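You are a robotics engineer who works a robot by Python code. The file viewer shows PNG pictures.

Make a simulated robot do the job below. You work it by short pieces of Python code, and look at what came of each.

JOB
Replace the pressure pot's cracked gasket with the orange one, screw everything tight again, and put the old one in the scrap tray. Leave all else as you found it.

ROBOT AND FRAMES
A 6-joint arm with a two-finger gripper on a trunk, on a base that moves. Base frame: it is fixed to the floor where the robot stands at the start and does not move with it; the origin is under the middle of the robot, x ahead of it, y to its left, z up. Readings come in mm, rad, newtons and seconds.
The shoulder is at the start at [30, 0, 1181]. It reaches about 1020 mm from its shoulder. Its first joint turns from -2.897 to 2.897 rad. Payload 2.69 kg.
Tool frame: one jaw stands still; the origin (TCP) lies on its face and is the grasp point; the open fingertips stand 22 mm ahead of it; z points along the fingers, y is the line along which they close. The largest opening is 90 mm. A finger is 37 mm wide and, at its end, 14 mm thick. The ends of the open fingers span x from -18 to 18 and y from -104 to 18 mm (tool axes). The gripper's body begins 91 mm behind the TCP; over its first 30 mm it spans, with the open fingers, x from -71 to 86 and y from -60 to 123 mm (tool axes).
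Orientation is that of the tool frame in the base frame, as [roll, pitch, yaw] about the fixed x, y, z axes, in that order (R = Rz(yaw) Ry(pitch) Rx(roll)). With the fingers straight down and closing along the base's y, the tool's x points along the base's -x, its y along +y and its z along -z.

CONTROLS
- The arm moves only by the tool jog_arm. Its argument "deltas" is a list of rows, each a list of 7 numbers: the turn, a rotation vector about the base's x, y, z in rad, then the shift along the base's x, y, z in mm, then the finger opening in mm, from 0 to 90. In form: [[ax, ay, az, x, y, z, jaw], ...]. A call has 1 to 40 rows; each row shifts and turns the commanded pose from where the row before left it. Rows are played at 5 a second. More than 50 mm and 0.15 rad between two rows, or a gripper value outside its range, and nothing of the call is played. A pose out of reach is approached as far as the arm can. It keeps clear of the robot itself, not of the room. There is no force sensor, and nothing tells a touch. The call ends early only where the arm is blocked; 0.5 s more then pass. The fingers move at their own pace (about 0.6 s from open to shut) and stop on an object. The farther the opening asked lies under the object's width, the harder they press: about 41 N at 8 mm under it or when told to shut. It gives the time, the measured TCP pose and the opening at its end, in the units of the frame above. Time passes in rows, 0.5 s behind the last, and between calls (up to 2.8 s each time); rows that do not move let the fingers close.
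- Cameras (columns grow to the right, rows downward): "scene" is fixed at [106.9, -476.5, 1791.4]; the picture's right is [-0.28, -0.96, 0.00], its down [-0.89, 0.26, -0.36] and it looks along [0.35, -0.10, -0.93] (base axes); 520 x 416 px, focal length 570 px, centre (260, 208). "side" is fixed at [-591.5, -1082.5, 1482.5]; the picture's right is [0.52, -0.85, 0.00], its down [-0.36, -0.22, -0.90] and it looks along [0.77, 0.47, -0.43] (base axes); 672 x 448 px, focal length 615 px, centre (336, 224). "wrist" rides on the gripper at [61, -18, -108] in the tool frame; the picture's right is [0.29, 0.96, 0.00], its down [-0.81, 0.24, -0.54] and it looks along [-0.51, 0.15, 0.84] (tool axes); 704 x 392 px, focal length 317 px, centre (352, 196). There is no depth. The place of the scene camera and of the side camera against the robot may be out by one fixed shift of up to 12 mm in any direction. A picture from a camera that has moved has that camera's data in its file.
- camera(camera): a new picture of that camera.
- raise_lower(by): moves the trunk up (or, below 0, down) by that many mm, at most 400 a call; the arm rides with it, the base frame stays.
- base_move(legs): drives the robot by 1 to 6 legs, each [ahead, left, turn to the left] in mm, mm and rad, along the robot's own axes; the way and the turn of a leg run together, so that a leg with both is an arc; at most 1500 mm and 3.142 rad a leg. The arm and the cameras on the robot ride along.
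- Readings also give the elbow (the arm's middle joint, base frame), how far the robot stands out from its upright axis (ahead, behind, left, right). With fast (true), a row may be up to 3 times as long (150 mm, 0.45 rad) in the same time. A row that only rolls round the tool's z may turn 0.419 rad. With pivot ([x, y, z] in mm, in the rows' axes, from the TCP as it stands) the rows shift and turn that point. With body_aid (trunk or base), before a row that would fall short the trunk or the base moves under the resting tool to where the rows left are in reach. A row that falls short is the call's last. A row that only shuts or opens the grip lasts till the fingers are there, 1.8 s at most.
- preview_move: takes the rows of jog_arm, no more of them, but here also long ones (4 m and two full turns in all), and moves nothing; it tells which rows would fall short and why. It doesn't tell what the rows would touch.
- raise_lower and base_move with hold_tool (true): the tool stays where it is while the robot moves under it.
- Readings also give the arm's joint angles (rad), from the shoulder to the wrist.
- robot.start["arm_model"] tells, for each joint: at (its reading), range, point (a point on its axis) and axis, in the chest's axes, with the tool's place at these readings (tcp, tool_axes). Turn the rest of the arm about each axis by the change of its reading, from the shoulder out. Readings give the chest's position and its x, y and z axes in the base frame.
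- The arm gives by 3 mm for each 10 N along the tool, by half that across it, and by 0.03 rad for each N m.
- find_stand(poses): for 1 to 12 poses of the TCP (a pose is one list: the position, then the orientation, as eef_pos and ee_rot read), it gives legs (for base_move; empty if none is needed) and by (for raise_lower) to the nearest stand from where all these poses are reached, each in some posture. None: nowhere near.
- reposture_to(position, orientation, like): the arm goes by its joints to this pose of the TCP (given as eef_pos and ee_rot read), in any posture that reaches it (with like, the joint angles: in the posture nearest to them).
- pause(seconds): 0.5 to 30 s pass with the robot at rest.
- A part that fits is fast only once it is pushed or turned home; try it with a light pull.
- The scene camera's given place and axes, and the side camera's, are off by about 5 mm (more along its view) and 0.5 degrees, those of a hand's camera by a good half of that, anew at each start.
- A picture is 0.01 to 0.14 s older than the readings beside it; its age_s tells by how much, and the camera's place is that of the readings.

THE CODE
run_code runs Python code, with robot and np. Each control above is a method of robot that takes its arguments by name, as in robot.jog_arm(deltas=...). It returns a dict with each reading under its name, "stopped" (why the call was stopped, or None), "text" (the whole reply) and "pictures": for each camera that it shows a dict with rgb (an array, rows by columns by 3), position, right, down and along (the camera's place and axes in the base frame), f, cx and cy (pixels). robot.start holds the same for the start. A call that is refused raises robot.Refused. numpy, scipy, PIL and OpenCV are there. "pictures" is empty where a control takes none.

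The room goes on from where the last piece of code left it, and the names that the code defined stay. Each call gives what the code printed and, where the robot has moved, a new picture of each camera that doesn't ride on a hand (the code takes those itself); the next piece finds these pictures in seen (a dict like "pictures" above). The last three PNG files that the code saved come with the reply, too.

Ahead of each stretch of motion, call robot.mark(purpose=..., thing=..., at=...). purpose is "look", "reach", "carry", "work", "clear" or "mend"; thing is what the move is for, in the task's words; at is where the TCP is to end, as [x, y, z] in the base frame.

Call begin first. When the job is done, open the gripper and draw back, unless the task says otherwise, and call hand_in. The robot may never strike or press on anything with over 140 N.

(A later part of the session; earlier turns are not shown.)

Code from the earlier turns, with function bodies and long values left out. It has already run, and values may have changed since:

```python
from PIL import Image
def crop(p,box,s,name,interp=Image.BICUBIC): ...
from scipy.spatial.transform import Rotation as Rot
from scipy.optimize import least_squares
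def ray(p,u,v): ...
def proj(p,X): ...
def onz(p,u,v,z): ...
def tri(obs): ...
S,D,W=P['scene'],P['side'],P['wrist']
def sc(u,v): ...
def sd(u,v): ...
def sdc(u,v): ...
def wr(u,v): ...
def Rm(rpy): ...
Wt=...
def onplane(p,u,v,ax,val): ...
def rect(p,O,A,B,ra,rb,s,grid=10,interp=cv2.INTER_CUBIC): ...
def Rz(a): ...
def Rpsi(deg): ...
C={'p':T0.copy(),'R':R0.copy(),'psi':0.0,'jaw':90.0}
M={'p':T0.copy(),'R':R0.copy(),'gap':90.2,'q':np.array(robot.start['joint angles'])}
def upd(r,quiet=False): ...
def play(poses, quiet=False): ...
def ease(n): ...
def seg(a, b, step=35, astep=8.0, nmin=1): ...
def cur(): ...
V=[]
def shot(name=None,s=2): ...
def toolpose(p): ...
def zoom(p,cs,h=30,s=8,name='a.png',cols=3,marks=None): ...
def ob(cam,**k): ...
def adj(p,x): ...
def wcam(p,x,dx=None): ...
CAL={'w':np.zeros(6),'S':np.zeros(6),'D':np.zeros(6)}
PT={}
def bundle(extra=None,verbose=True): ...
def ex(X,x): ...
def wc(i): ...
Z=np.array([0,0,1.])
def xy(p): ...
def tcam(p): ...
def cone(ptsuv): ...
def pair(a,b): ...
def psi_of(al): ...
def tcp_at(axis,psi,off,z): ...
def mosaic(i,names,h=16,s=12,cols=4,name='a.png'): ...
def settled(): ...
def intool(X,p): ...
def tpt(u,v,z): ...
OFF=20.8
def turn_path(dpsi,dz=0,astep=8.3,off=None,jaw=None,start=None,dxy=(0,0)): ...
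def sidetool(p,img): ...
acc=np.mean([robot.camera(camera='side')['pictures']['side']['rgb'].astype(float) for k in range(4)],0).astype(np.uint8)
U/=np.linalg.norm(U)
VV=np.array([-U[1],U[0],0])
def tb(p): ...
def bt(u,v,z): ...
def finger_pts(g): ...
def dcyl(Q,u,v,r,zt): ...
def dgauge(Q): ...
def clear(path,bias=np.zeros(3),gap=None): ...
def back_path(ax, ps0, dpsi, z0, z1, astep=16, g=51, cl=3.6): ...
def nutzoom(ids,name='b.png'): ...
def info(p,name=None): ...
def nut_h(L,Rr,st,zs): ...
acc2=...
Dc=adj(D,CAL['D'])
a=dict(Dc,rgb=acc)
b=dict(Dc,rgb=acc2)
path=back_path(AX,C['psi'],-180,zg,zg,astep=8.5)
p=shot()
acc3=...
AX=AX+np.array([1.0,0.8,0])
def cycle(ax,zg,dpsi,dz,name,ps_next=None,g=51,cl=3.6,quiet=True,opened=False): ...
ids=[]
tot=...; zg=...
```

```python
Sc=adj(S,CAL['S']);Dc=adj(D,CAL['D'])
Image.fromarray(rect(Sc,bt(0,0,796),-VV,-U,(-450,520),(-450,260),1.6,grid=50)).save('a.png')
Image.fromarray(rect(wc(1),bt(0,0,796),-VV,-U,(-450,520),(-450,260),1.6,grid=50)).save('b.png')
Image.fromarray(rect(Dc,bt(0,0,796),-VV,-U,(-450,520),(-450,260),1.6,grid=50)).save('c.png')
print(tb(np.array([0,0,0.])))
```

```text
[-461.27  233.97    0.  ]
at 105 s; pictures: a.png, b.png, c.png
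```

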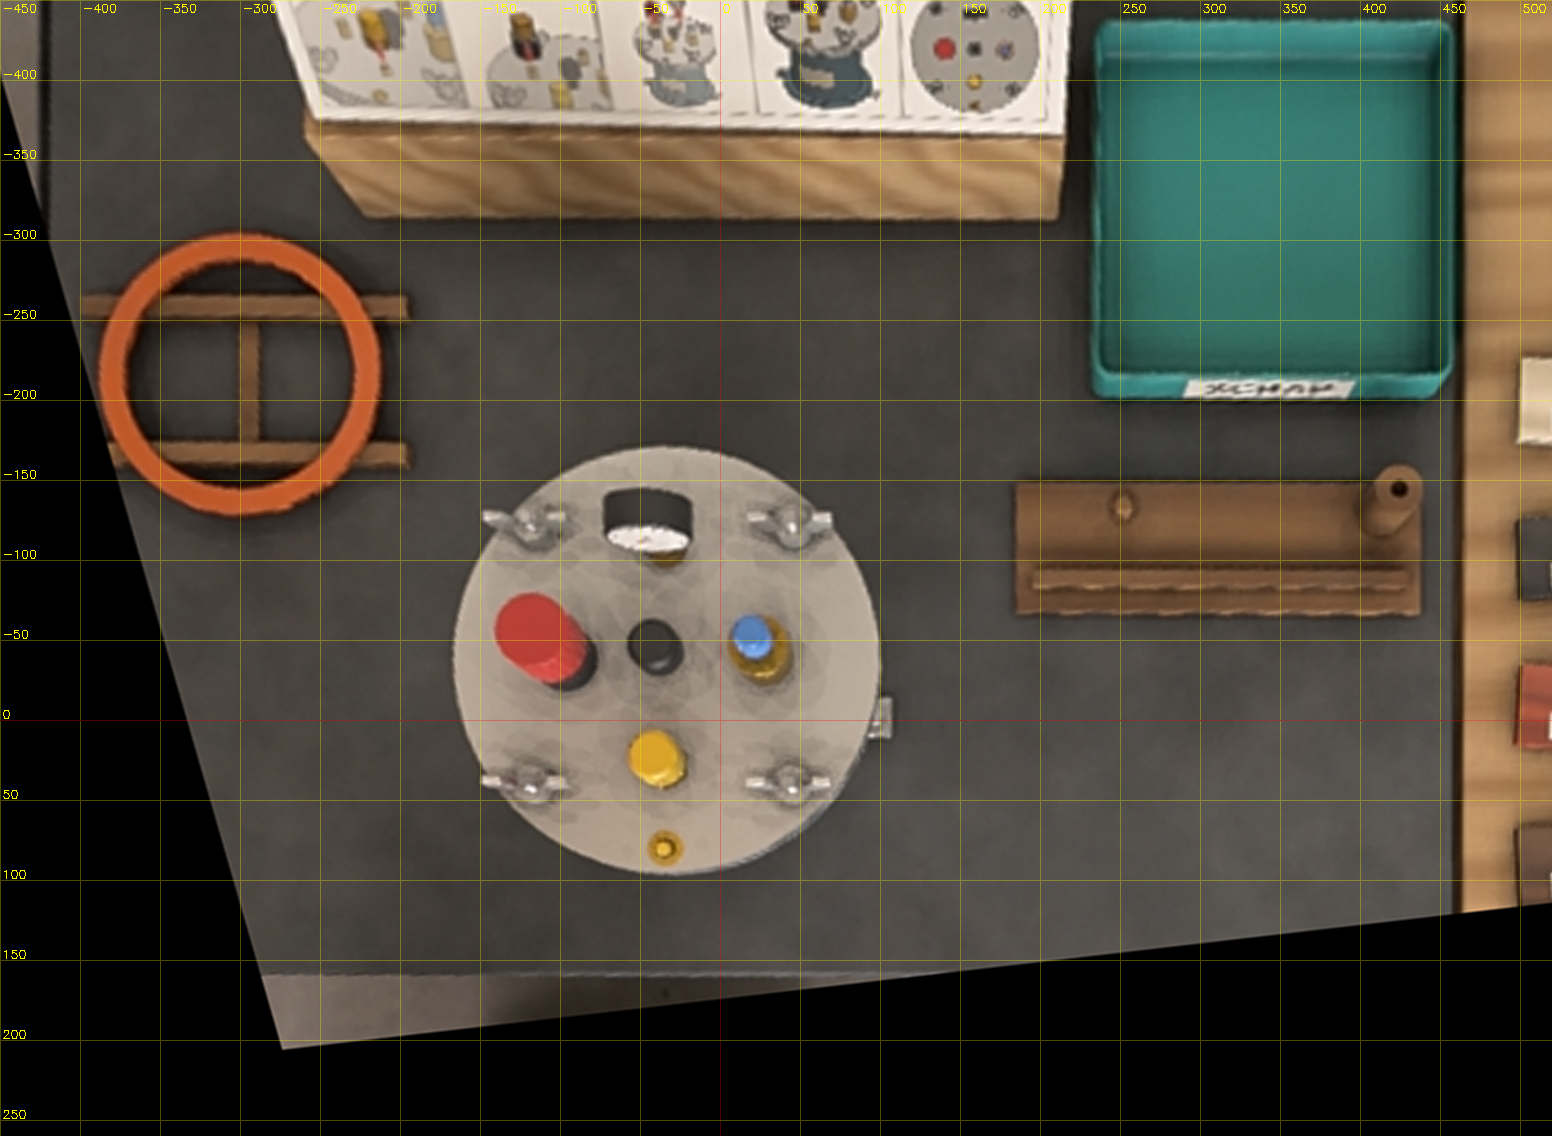

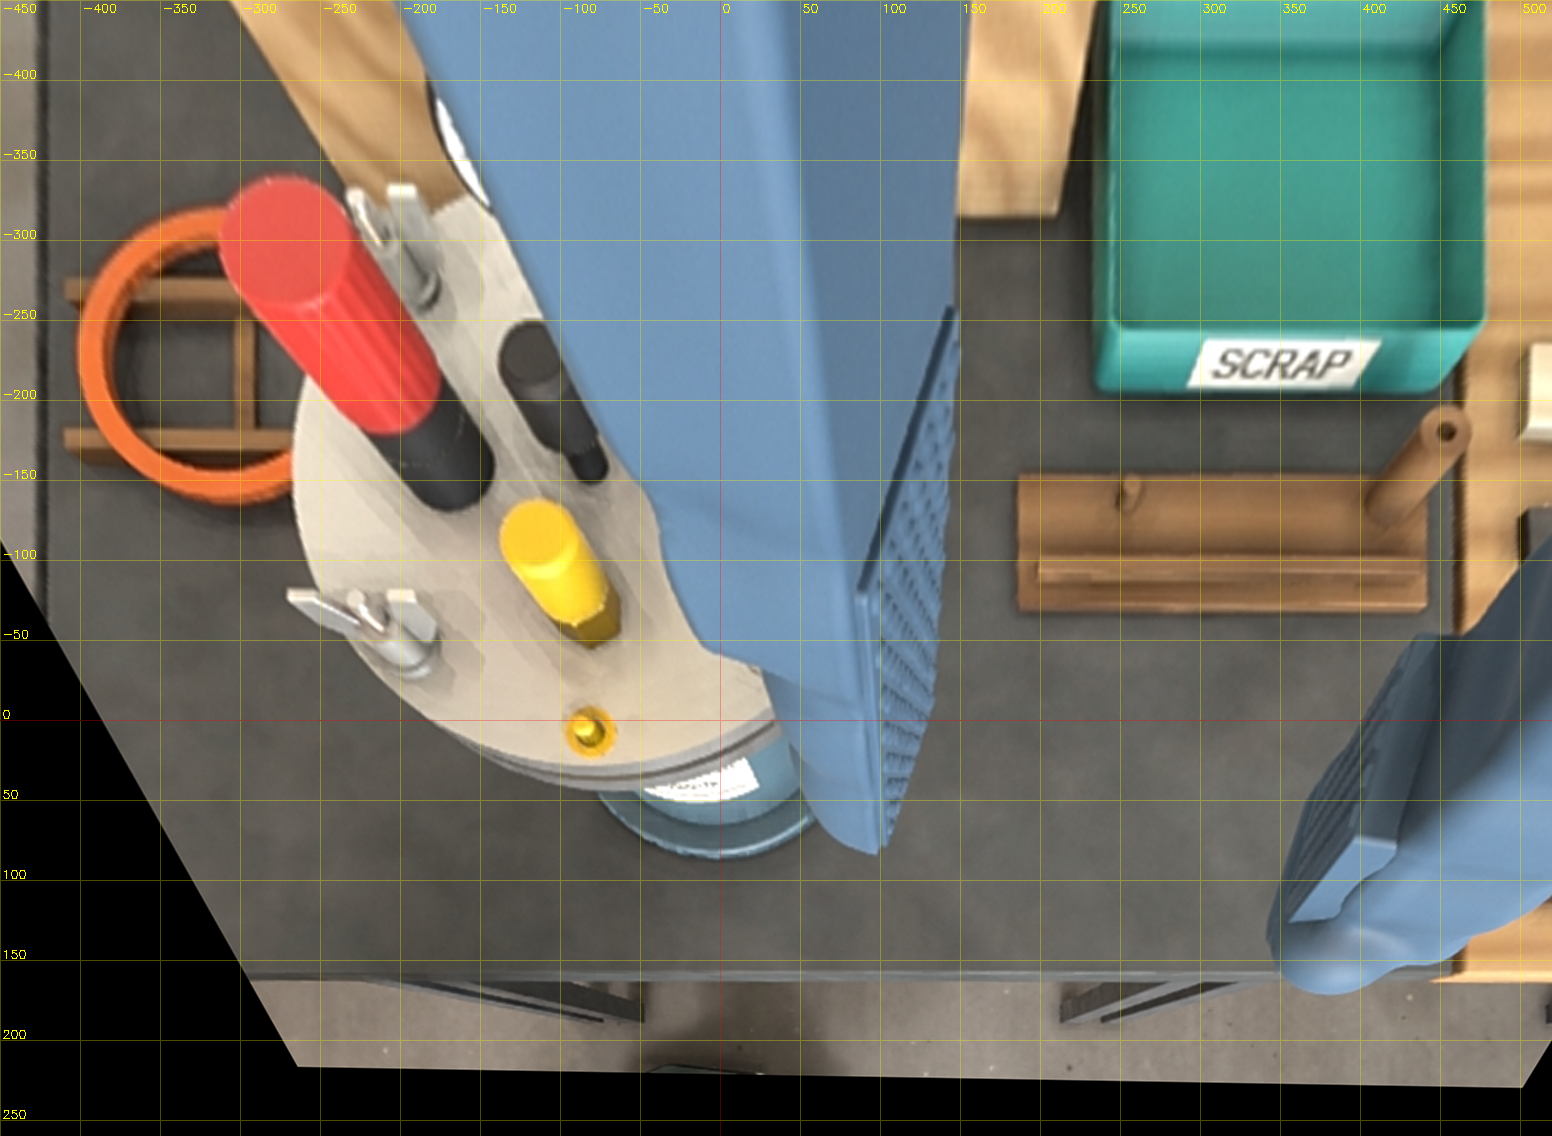

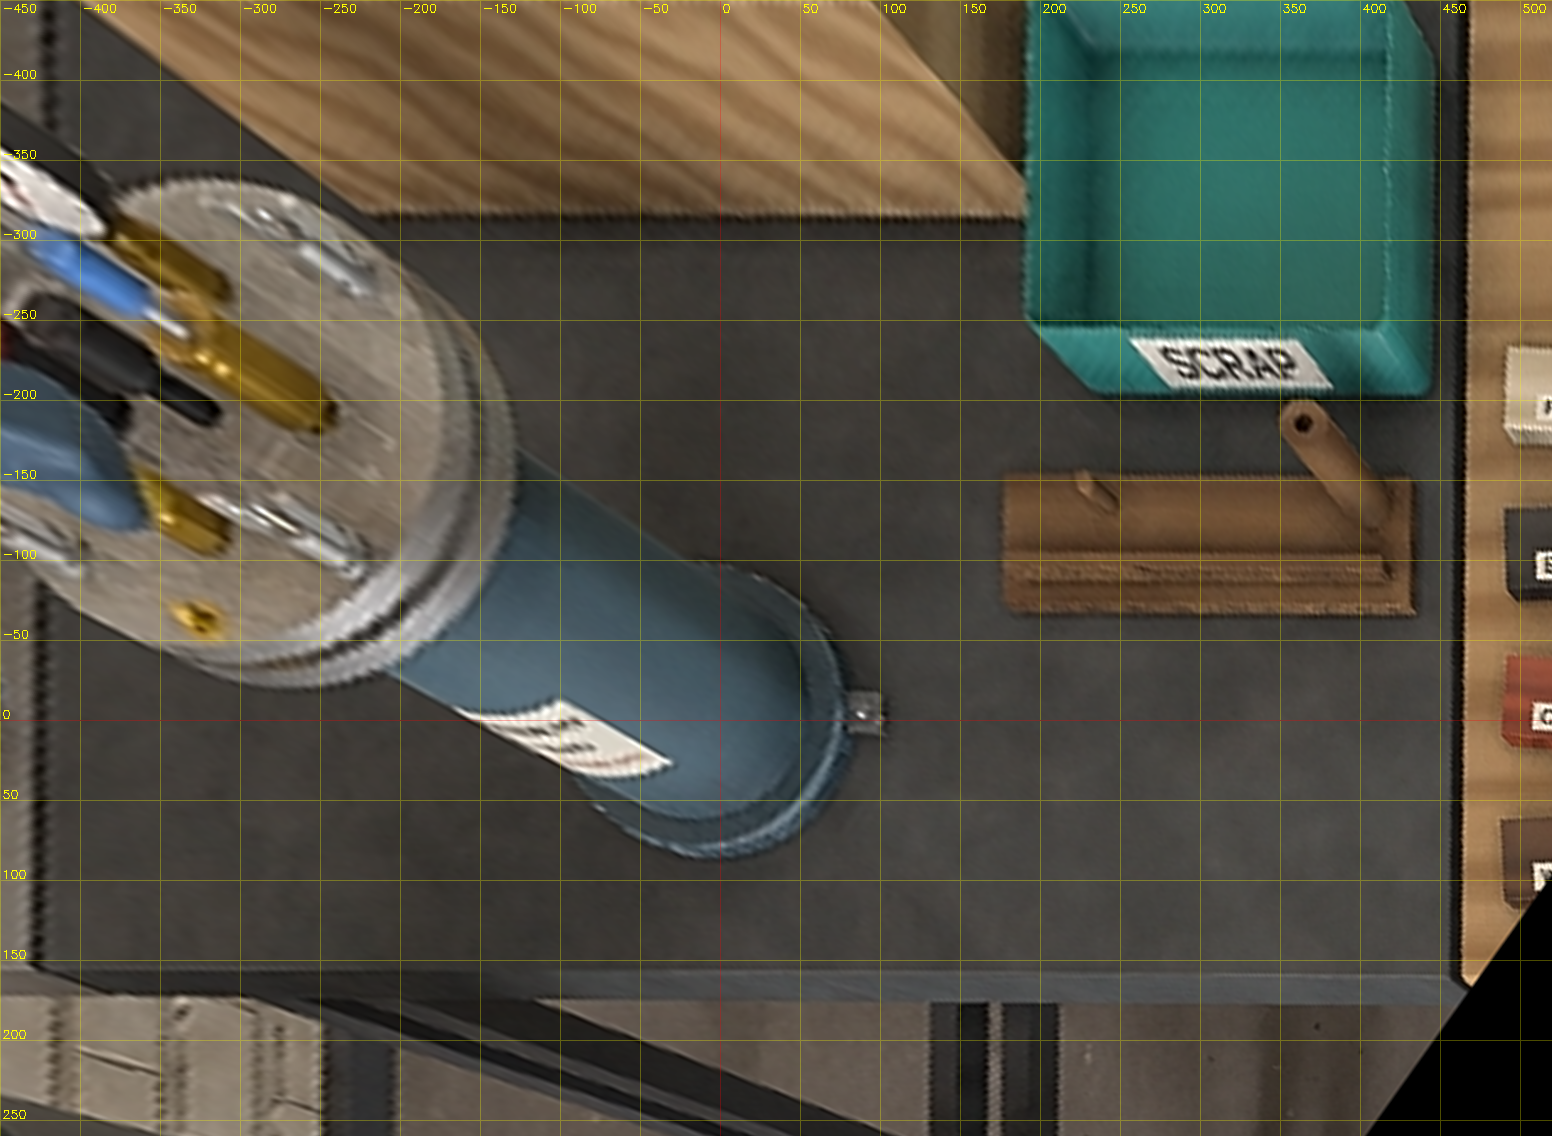

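```python
PARK={'FR':(-30,240),'FL':(-30,345),'BR':(70,240),'BL':(70,345)}
tg=tcp_at(bt(*PARK['FR'],0),C['psi'],OFF,822)
robot.mark(purpose='carry',thing='front right wing nut',at=list(map(float,tg)))
play(seg(cur(),(C['p']+[0,0,32],C['psi'],28),step=8));p=shot('a.png');info(p,'sFR')
nutzoom([len(V)-2,len(V)-1])
crop(robot.camera(camera='side')['pictures']['side'],(245,175,315,240),14,'c.png',Image.LANCZOS)
```

```text
t106.5 pos [ 236.5 -414.2 1032.6] psi 42.0 err [0.87 2.12 2.67] rot err(deg) [-0.14  0.11 -0.18] gap 40.3 q1 1.11 q7 -1.84 
   settled [ 233.95 -414.93 1029.3 ] err [-1.68  1.38 -0.63] yaw err 0.02 [ -1.02 -20.99  43.2 ]
at 106 s; pictures: scene, side, a.png, b.png, c.png
```

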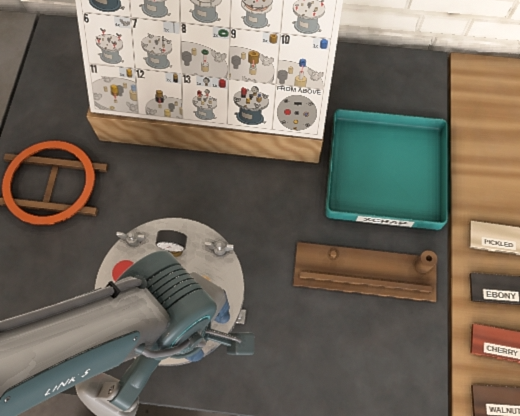

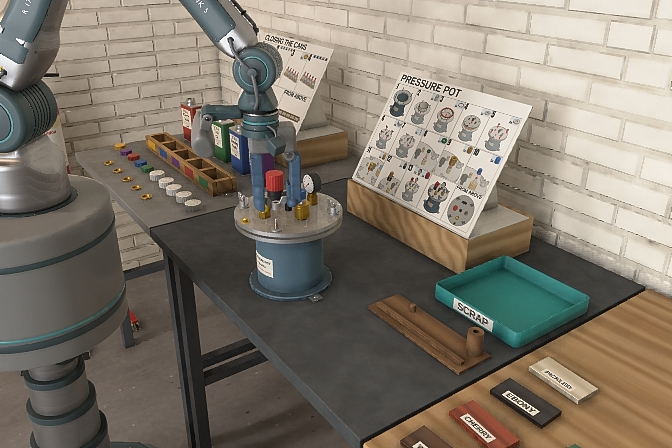

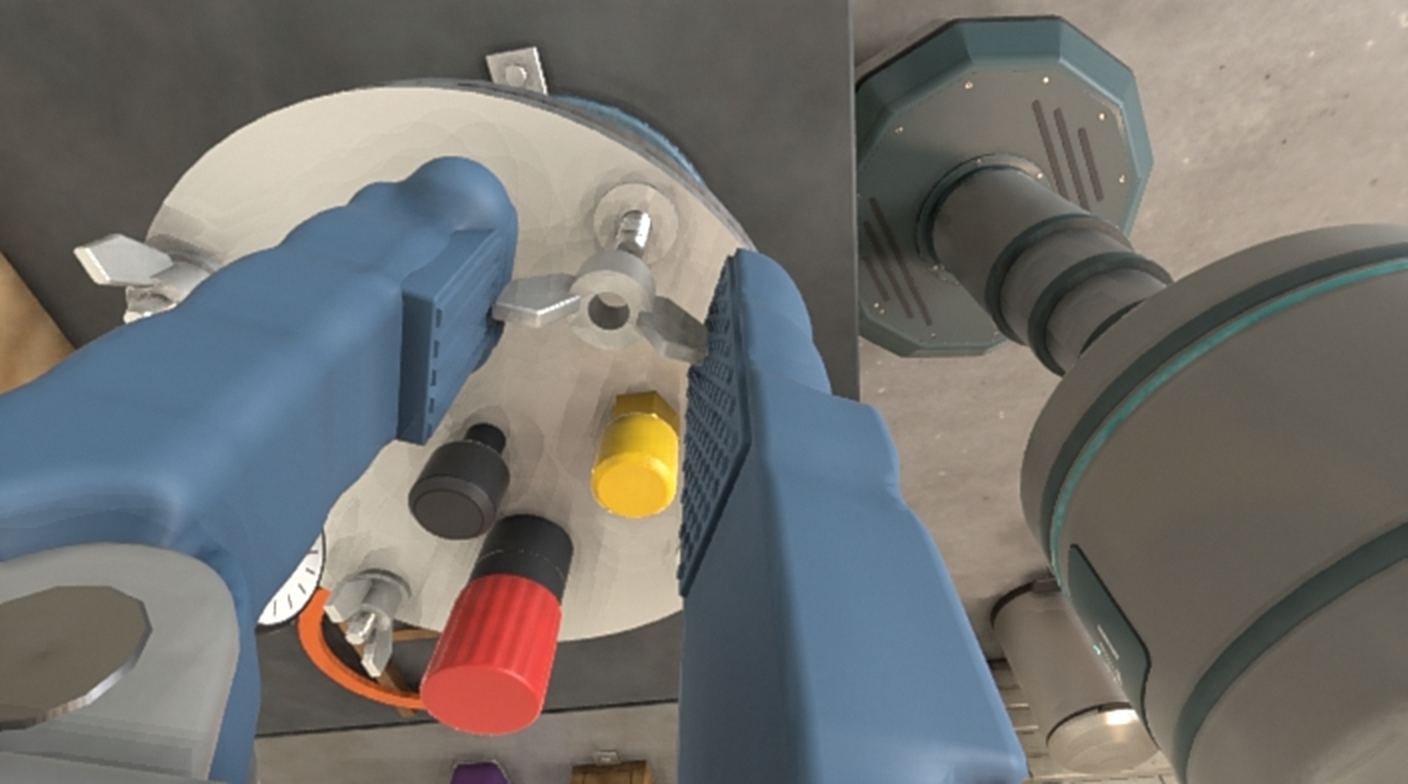

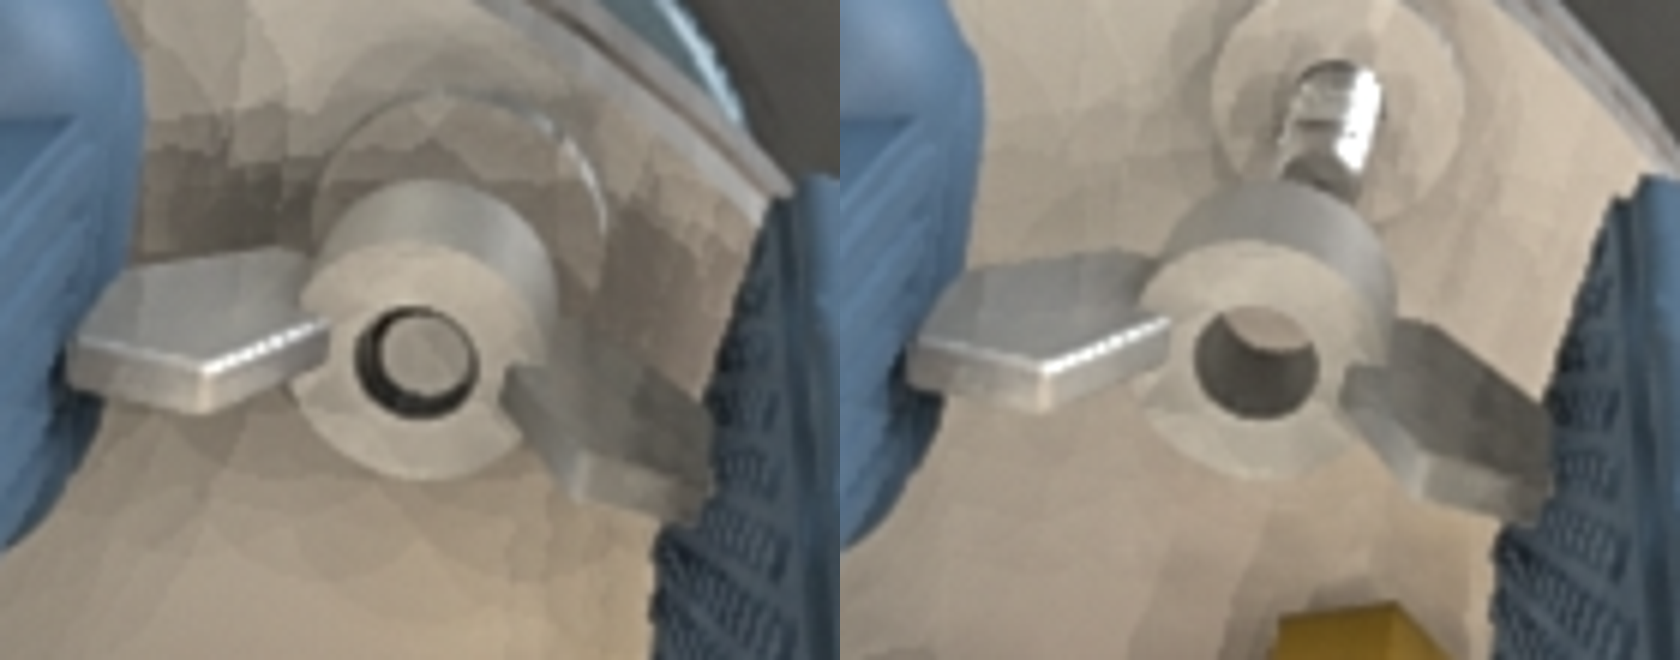

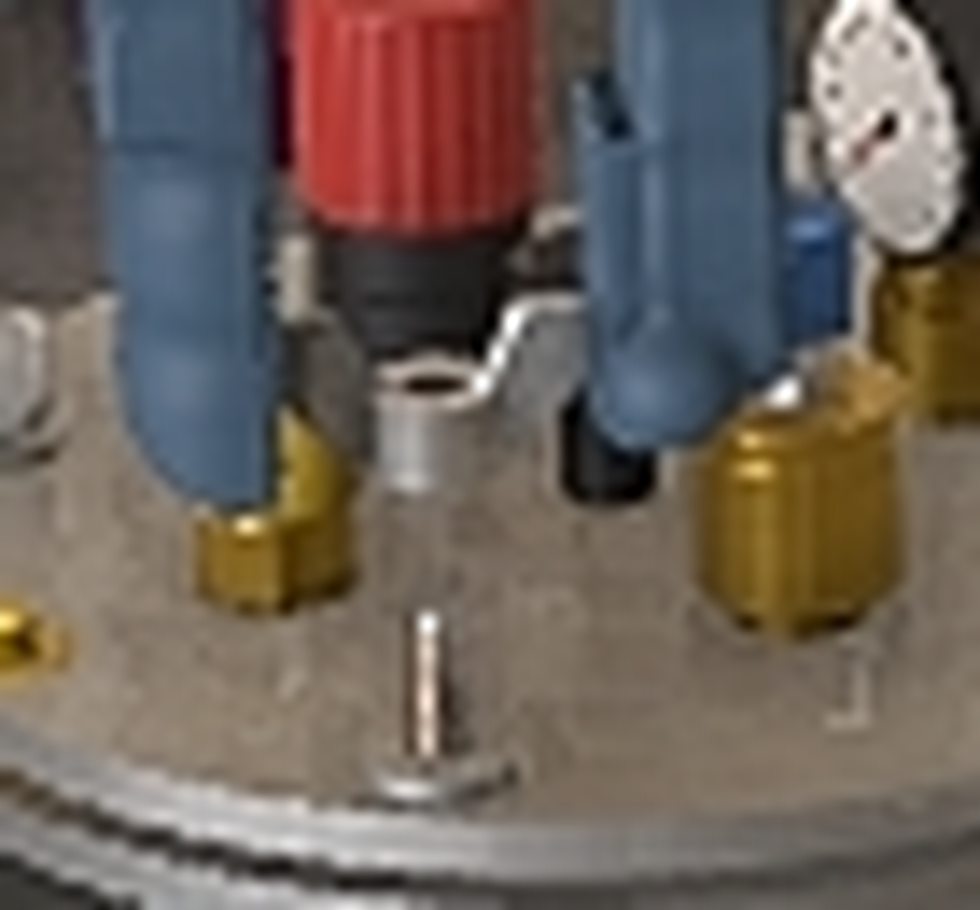

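```python
def flow(wps,step=38,astep=8.4,rad=30,start=None,acc=3.0,endstep=None):
    # smooth path through (p,psi,jaw) waypoints with rounded corners
    W_=[start or cur()]+list(wps)
    A=np.array([np.r_[w[0],w[1],w[2]] for w in W_],float)
    pts=[A[0]]
    for k in range(1,len(A)-1):
        l0=np.linalg.norm((A[k]-A[k-1])[:3]);l1=np.linalg.norm((A[k+1]-A[k])[:3])
        rr=rad[k-1] if hasattr(rad,'__len__') else rad
        a=A[k]+(A[k-1]-A[k])*min(0.5,rr/max(l0,1e-6));b=A[k]+(A[k+1]-A[k])*min(0.5,rr/max(l1,1e-6))
        pts+=[(1-t)**2*a+2*t*(1-t)*A[k]+t*t*b for t in np.linspace(0,1,12)]
    pts.append(A[-1]);pts=np.array(pts)
    d=np.diff(pts,axis=0);c=np.maximum(np.linalg.norm(d[:,:3],axis=1)/step,np.abs(d[:,3])/astep)+1e-6
    L=np.r_[0,np.cumsum(c)]
    n=2
    while True:
        k=np.arange(n);v=np.minimum(1,np.minimum((k+1)/acc,(n-k)/(endstep or acc)))
        if v.sum()>=L[-1]:break
        n+=1
    s=np.cumsum(v)/v.sum()*L[-1]
    Q=np.stack([np.interp(s,L,pts[:,j]) for j in range(5)],1)
    return [(q[:3],q[3],q[4]) for q in Q]
def playlong(path,quiet=False):
    while len(path)>40:
        r=play(path[:40],True);path=path[40:]
        if r['stopped']: return r
    return play(path,quiet)
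BI=np.array([-1.0,2.3,0.3])
ps=C['psi'];ax=bt(*PARK['FR'],0)-xy(BI)
path=flow([(np.r_[C['p'][:2],1066],ps,28),(tcp_at(bt(-45,170,0),ps,OFF,1066),ps,28),(tcp_at(ax,ps,OFF,980),ps,28),(tcp_at(ax,ps,OFF,832),ps,28)],rad=[20,50,50])
print(len(path),clear(path,gap=40.3));print(robot.preview_move(deltas=[[0,0,0,*map(float,path[-1][0]-C['p']),28]])['text'])
play(path);p=shot('a.png');info(p)
crop(robot.camera(camera='side')['pictures']['side'],(140,170,290,300),8,'c.png',Image.LANCZOS)
```

```text
16 {'gland': 33.6, 'blue': 19.9, 'red': 24.6, 'yel': 41.6, 'gauge': 64.4, 'knob': 52.0}
every row is in reach
t110.1 pos [ 386.1 -143.9  831.1] psi 42.0 err [-1.08  4.03 -0.9 ] rot err(deg) [-0.14  0.11 -0.18] gap 40.3 q1 0.39 q7 -1.11 
   settled [ 384.26 -144.95  829.77] err [-2.91  2.98 -2.23] yaw err -0.08
at 110 s; pictures: scene, side, a.png, c.png
```

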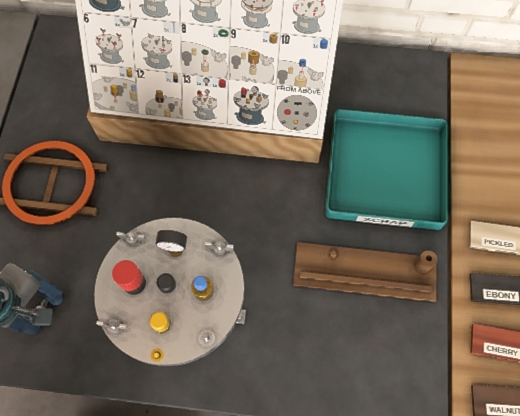

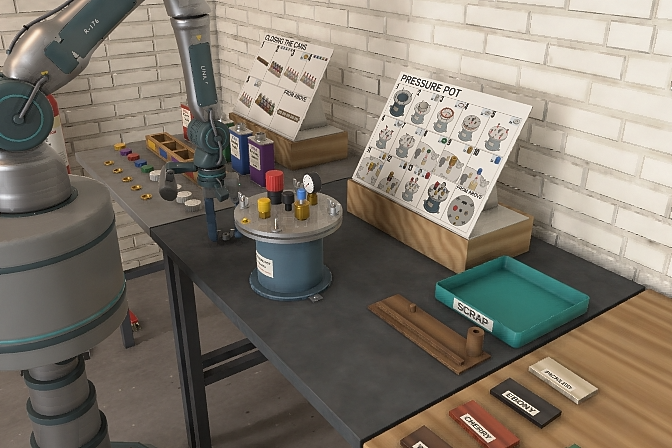

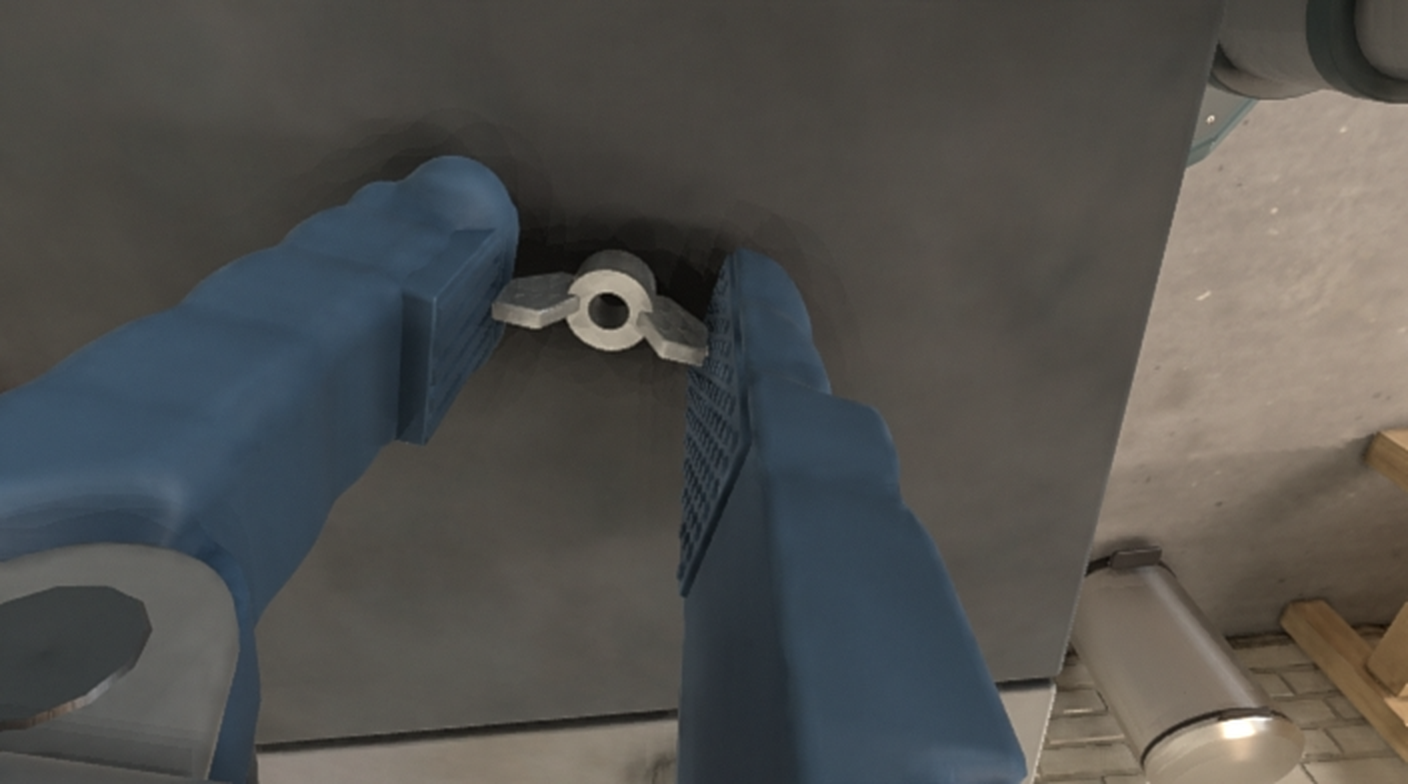

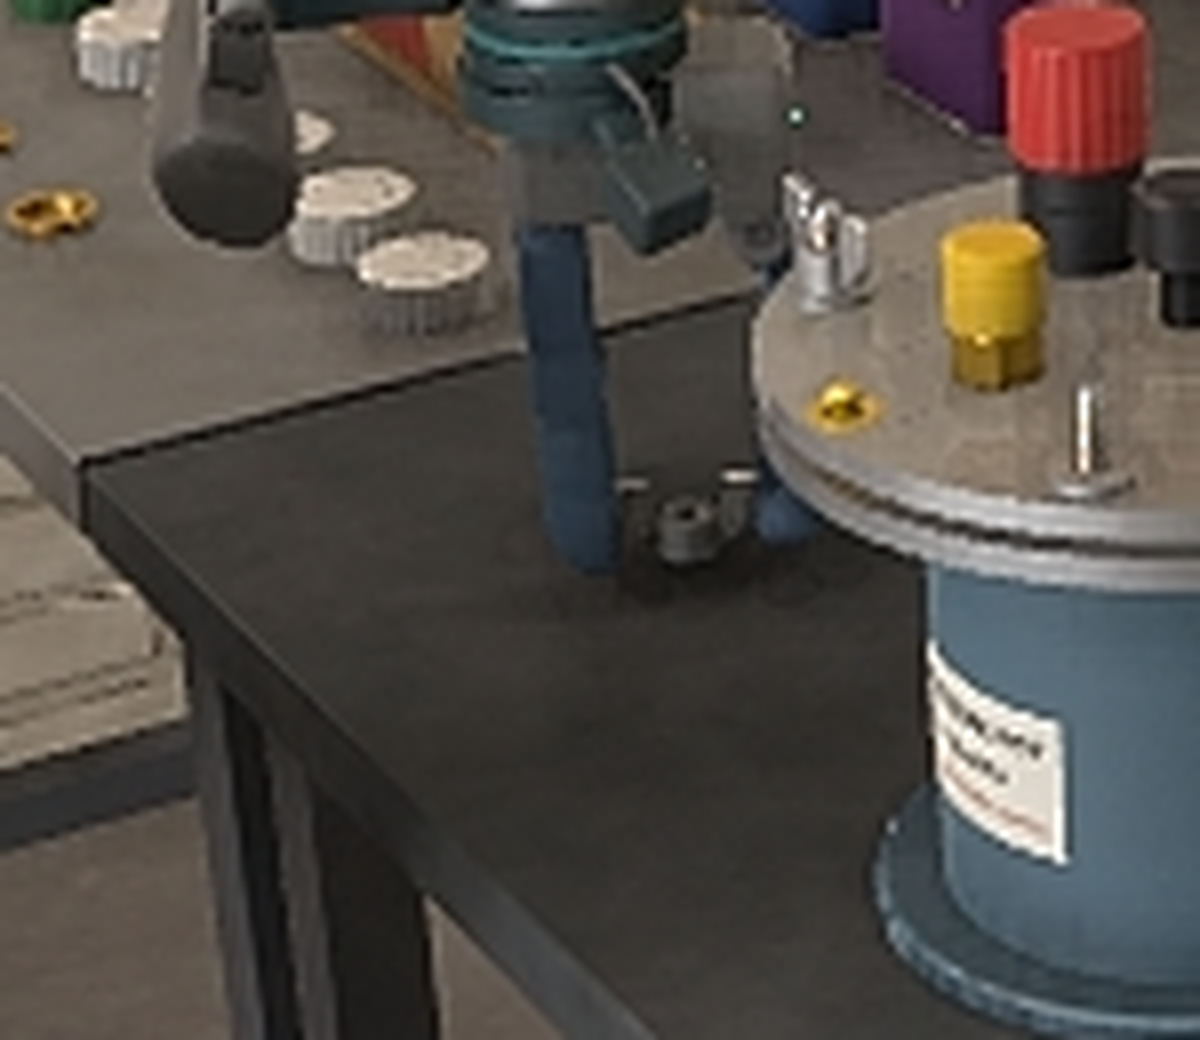

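```python
play(seg(cur(),(np.r_[C['p'][:2],820],ps,28),step=4));p=shot('a.png');info(p)
crop(robot.camera(camera='side')['pictures']['side'],(190,210,260,260),14,'c.png',Image.LANCZOS)
```

```text
t111.0 pos [ 388.3 -145.5  824. ] psi 42.0 err [1.12 2.43 4.  ] rot err(deg) [-0.28 -0.25 -0.18] gap 40.3 q1 0.39 q7 -1.09 
   settled [ 386.71 -146.29  822.57] err [-0.46  1.64  2.57] yaw err -0.08
at 111 s; pictures: scene, side, a.png, c.png
```

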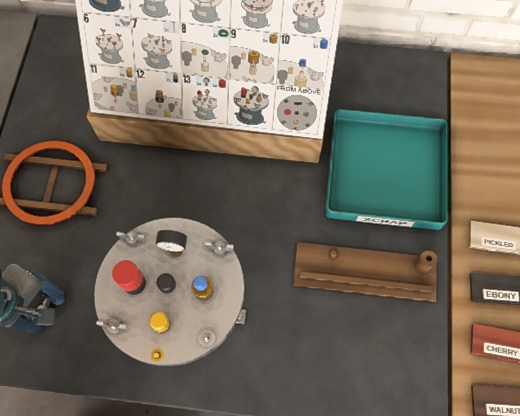

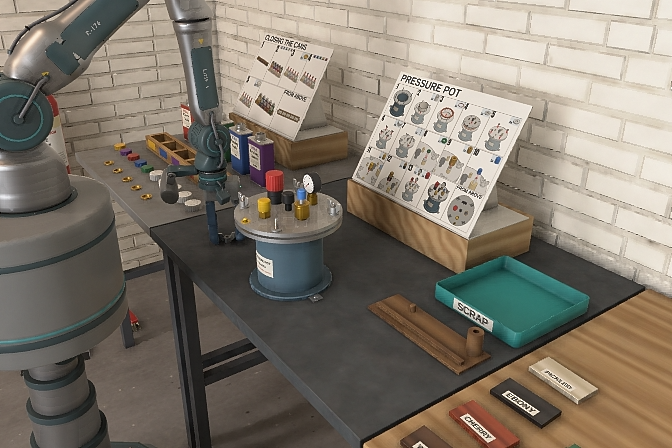

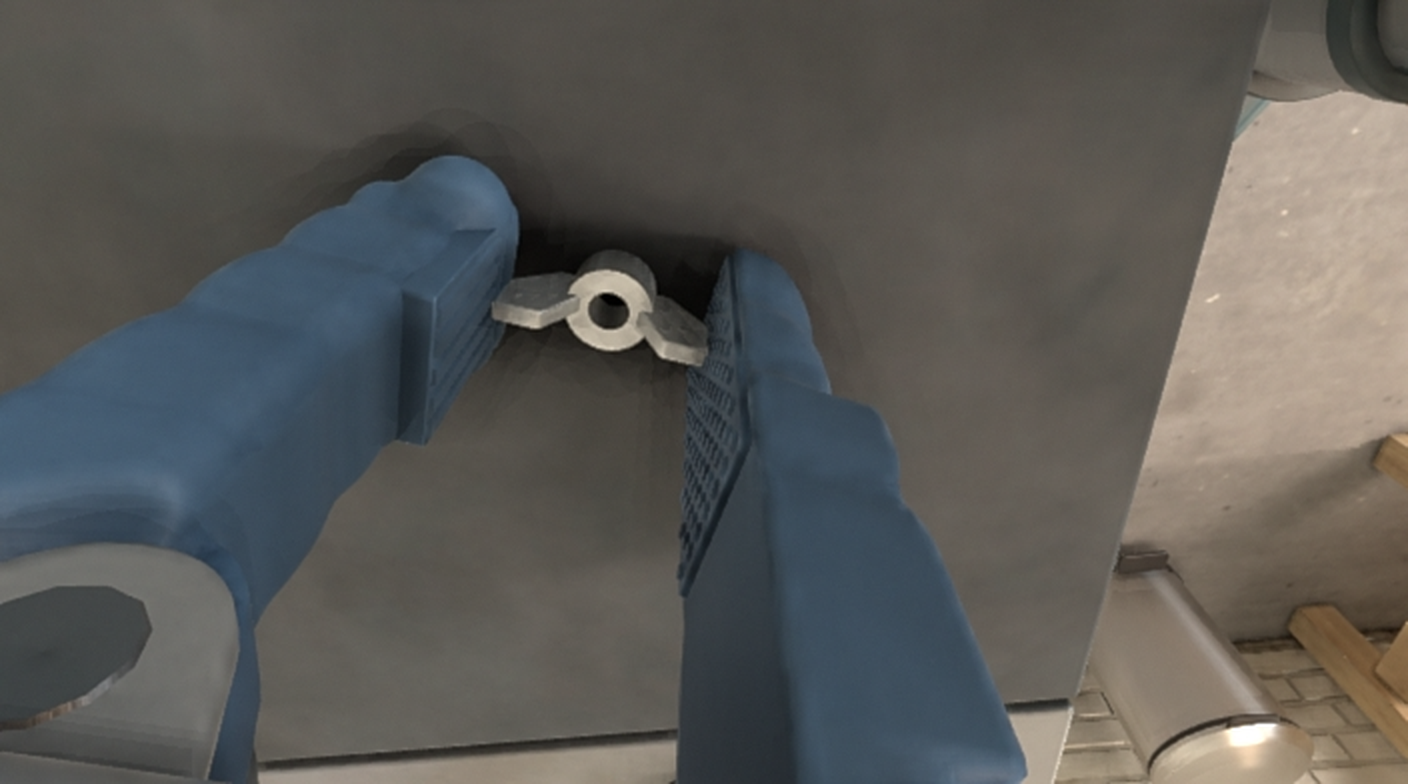

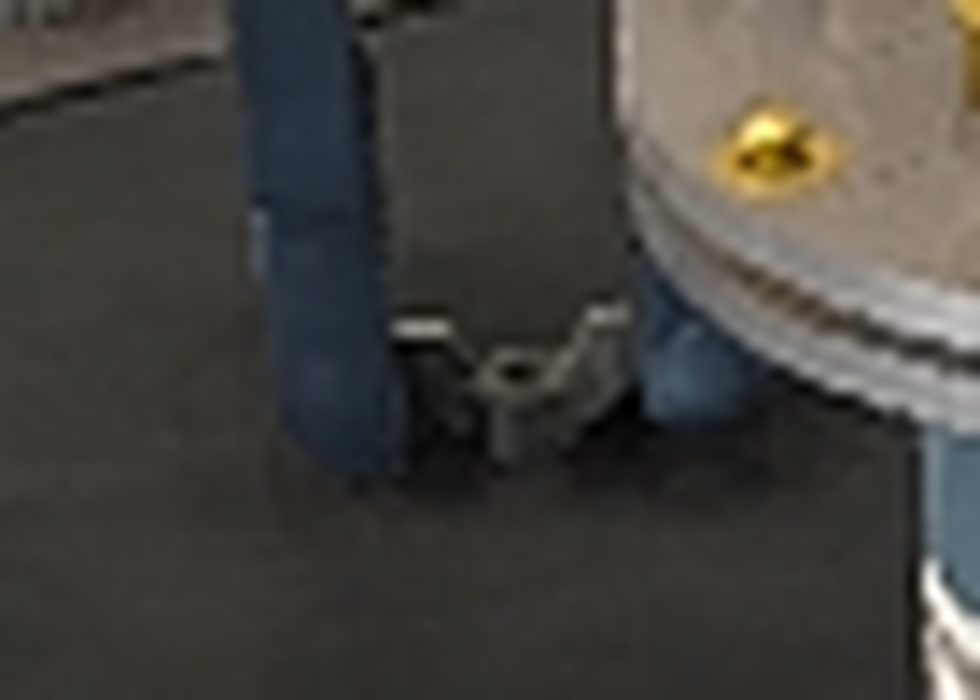

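```python
NUT={'FR':{'T':toolpose(V[-1])[0],'psi':C['psi'],'cmd':C['p'].copy()}}
def sweep_clear(n,a0,g=49.5,cl=3.4,z=989):
    ax=PT['s'+n]
    st=(tcp_at(ax,psi_of(a0),OFF,z),psi_of(a0),28)
    c1=clear(turn_path(180,start=st,astep=8.5))
    c2=clear(back_path(ax,psi_of(a0+180),-180,z,z,astep=8.5,g=g,cl=cl))
    f=lambda c:{k:v for k,v in c.items() if v<12}
    print(n,a0,a0+180,'closed',f(c1),'open',f(c2))
for a0 in(75,90,105,120,137): sweep_clear('FL',a0)
for a0 in(-150,-138,-125): sweep_clear('BR',a0)
for a0 in(-65,-55,-45,-35): sweep_clear('BL',a0)
for a0 in(155,135): sweep_clear('FR',a0)
```

```text
FL 75 255 closed {'red': 5.0, 'yel': 9.4} open {'red': 5.3, 'yel': 4.1}
FL 90 270 closed {'red': 5.2, 'yel': 8.4} open {'red': 5.4, 'yel': 2.3}
FL 105 285 closed {'red': 5.0, 'yel': 8.6} open {'red': 5.1, 'yel': 2.9}
FL 120 300 closed {'red': 5.0, 'yel': 8.3} open {'red': 3.1, 'yel': 0.8}
FL 137 317 closed {'red': 5.0, 'yel': 8.4} open {'red': 1.8, 'yel': -0.2}
BR -150 30 closed {'gland': 11.2, 'gauge': 0.6} open {'gland': 9.2, 'blue': 10.7, 'gauge': 0.8}
BR -138 42 closed {'gland': 11.2, 'gauge': 0.5} open {'gland': 10.8, 'gauge': -1.2}
BR -125 55 closed {'gland': 11.2, 'gauge': 0.6} open {'gland': 11.5, 'gauge': -1.8}
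BL -65 115 closed {'red': 4.9, 'gauge': 1.2} open {'red': 5.2, 'gauge': -1.4}
BL -55 125 closed {'red': 4.7, 'gauge': 1.2} open {'red': 5.0, 'gauge': -1.1}
BL -45 135 closed {'red': 4.7, 'gauge': 1.2} open {'red': 4.0, 'gauge': -0.5}
BL -35 145 closed {'red': 4.7, 'gauge': 1.2} open {'red': 2.8, 'gauge': 0.6}
FR 155 335 closed {'gland': 10.2} open {'gland': 7.8, 'blue': 9.7}
FR 135 315 closed {'gland': 10.2} open {'gland': 10.0, 'blue': 11.6}
at 111 s; pictures: none, as the robot has not moved
```

```python
def finger_pts(g):
    pts=[]
    for z in list(np.arange(-90,22.1,4))+[-32]:
        for x in np.linspace(-17,17,13):
            yo=21.2 if z<=-32 else 14+6*np.sqrt(max(0,1-(x/17)**2))
            pts+= [(x,0,z),(x,yo,z)]
        pts+=[(sx*17.3,y,z) for sx in(-1,1) for y in(5,10)]
    m=[]
    for z in np.arange(-87,11,4):
        m+=[(x,-66,z) for x in np.linspace(-14,14,7)]+[(sx*17,y,z) for sx in(-1,1) for y in(-63,-56,-49)]
        if z>-30: m+=[(x,-41.5,z) for x in np.linspace(-14,14,7)]
    for a in np.linspace(0,2*np.pi,16,endpoint=False):
        m+=[(x,-50.5+9.3*np.cos(a),6.5+9.3*np.sin(a)) for x in np.linspace(-13,13,9)]
    m+=[(22,-50.5,6.5),(-22,-50.5,6.5)]
    m=np.array(m,float);h=np.array([0,-47,-87.])
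    m=(m-h)@Rot.from_euler('x',(g-40.3)/103).as_matrix().T+h
    return np.array(pts,float),m
def back_path(ax,ps0,dpsi,z0,z1,astep=8.5,g=50,cl=3.5,omin=18.5,hop=4):
    path=[(tcp_at(ax,ps0,OFF+1.2,z0),ps0,g),(tcp_at(ax,ps0,OFF+cl,z0),ps0,g)]
    n=1
    while np.diff(np.r_[0,ease(n)]).max()*abs(dpsi)>astep:n+=1
    for t in ease(n):
        th=np.radians(t*dpsi);off=max(omin,OFF*abs(np.cos(th))+2*abs(np.sin(th))+cl)
        path.append((tcp_at(ax,ps0+t*dpsi,off,z0+t*(z1-z0)+hop*abs(np.sin(th))),ps0+t*dpsi,g))
    return path
def sweep_clear(n,a0,z=991,**k):
    ax=PT['s'+n]
    st=(tcp_at(ax,psi_of(a0),OFF,z),psi_of(a0),28)
    c1=clear(turn_path(180,start=st,astep=4))
    c2=clear(back_path(ax,psi_of(a0+180),-180,z,z,astep=4,**k))
    f=lambda c:{k:v for k,v in c.items() if v<12}
    print(n,a0,a0+180,'closed',f(c1),'open',f(c2))
for a0 in(75,90,137): sweep_clear('FL',a0,omin=21)
for a0 in(-165,-160,-150,-138): sweep_clear('BR',a0)
for a0 in(-55,-45,-35,-25,-15): sweep_clear('BL',a0)
```

```text
FL 75 255 closed {'red': 6.4, 'yel': 9.4} open {'red': 6.2, 'yel': 3.8}
FL 90 270 closed {'red': 6.4, 'yel': 8.3} open {'red': 6.2, 'yel': 1.9}
FL 137 317 closed {'red': 6.4, 'yel': 8.3} open {'red': 3.1, 'yel': -0.1}
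BR -165 15 closed {'gland': 8.4, 'gauge': 3.8} open {'gland': 3.9, 'blue': 10.9, 'gauge': 6.0}
BR -160 20 closed {'gland': 10.1, 'gauge': 3.8} open {'gland': 6.4, 'blue': 11.5, 'gauge': 5.4}
BR -150 30 closed {'gauge': 3.8} open {'gland': 9.7, 'gauge': 3.7}
BR -138 42 closed {'gauge': 3.8} open {'gland': 11.1, 'gauge': 2.2}
BL -55 125 closed {'red': 6.1, 'gauge': 4.4} open {'red': 6.7, 'gauge': 1.8}
BL -45 135 closed {'red': 6.1, 'gauge': 4.4} open {'red': 5.1, 'gauge': 2.5}
BL -35 145 closed {'red': 6.1, 'gauge': 4.4} open {'red': 3.9, 'gauge': 3.6}
BL -25 155 closed {'red': 6.1, 'gauge': 4.4} open {'red': 3.1, 'gauge': 5.1}
BL -15 165 closed {'red': 6.1, 'gauge': 4.4} open {'red': 1.1, 'gauge': 6.7}
at 111 s; pictures: none, as the robot has not moved
```

```python
robot.mark(purpose='clear',thing='front right wing nut',at=list(map(float,C['p']+[0,0,40])))
y=C['R'][:,1];p0=C['p']+[0,0,2.5]
play([(p0,ps,50),(p0+y*3.5,ps,50),(p0+y*3.5+[0,0,10],ps,50),(p0+y*3.5+[0,0,30],ps,50)]);p=shot('b.png');info(p);NUT['FR']['view']=len(V)-1
ps2=psi_of(90)-360
robot.mark(purpose='reach',thing='front left wing nut',at=list(map(float,tcp_at(PT['sFL'],ps2,OFF,990))))
path=flow([(C['p']+[0,0,110],ps-25,50),(tcp_at(bt(-55,150,0),ps2+70,OFF,1045),ps2+70,50),(tcp_at(PT['sFL']-xy(BI),ps2,24.5,1025),ps2,51)],rad=[50,40])
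print(len(path),clear(path))
play(path);p=shot('a.png');info(p,'sFL')
mosaic(len(V)-1,['sFL','FLa','FLb','pin','sFR','yel','red','sBL'],name='c.png')
```

```text
t112.3 pos [ 385.1 -143.8  852.1] psi 42.0 err [ 0.27  1.53 -0.4 ] rot err(deg) [-0.07 -0.06 -0.  ] gap 50.4 q1 0.38 q7 -1.10 
   settled [ 384.73 -143.28  850.9 ] err [-0.1   2.05 -1.6 ] yaw err -0.07 
32 {'gland': 75.0, 'blue': 81.9, 'red': 20.9, 'yel': 10.1, 'gauge': 91.5, 'knob': 42.3}
t119.2 pos [ 291.6 -330.  1025.5] psi -202.7 err [0.22 1.81 0.5 ] rot err(deg) [ 0.14 -0.06  0.16] gap 50.4 q1 0.90 q7 2.63 
   settled [ 291.82 -330.07 1025.73] err [0.43 1.74 0.73] yaw err 0.24 [ -1.41 -24.55  39.63]
{'sFL': array([305.24, 128.82]), 'FLa': array([267.91, 114.27]), 'FLb': array([336.77, 138.76]), 'pin': array([401.1, 192.1]), 'sFR': array([540.58, 196.97]), 'yel': array([447.02, 157.12]), 'red': array([388.76, -28.05]), 'sBL': array([ 411.51, -314.72])}
at 119 s; pictures: scene, side, b.png, a.png, c.png
```

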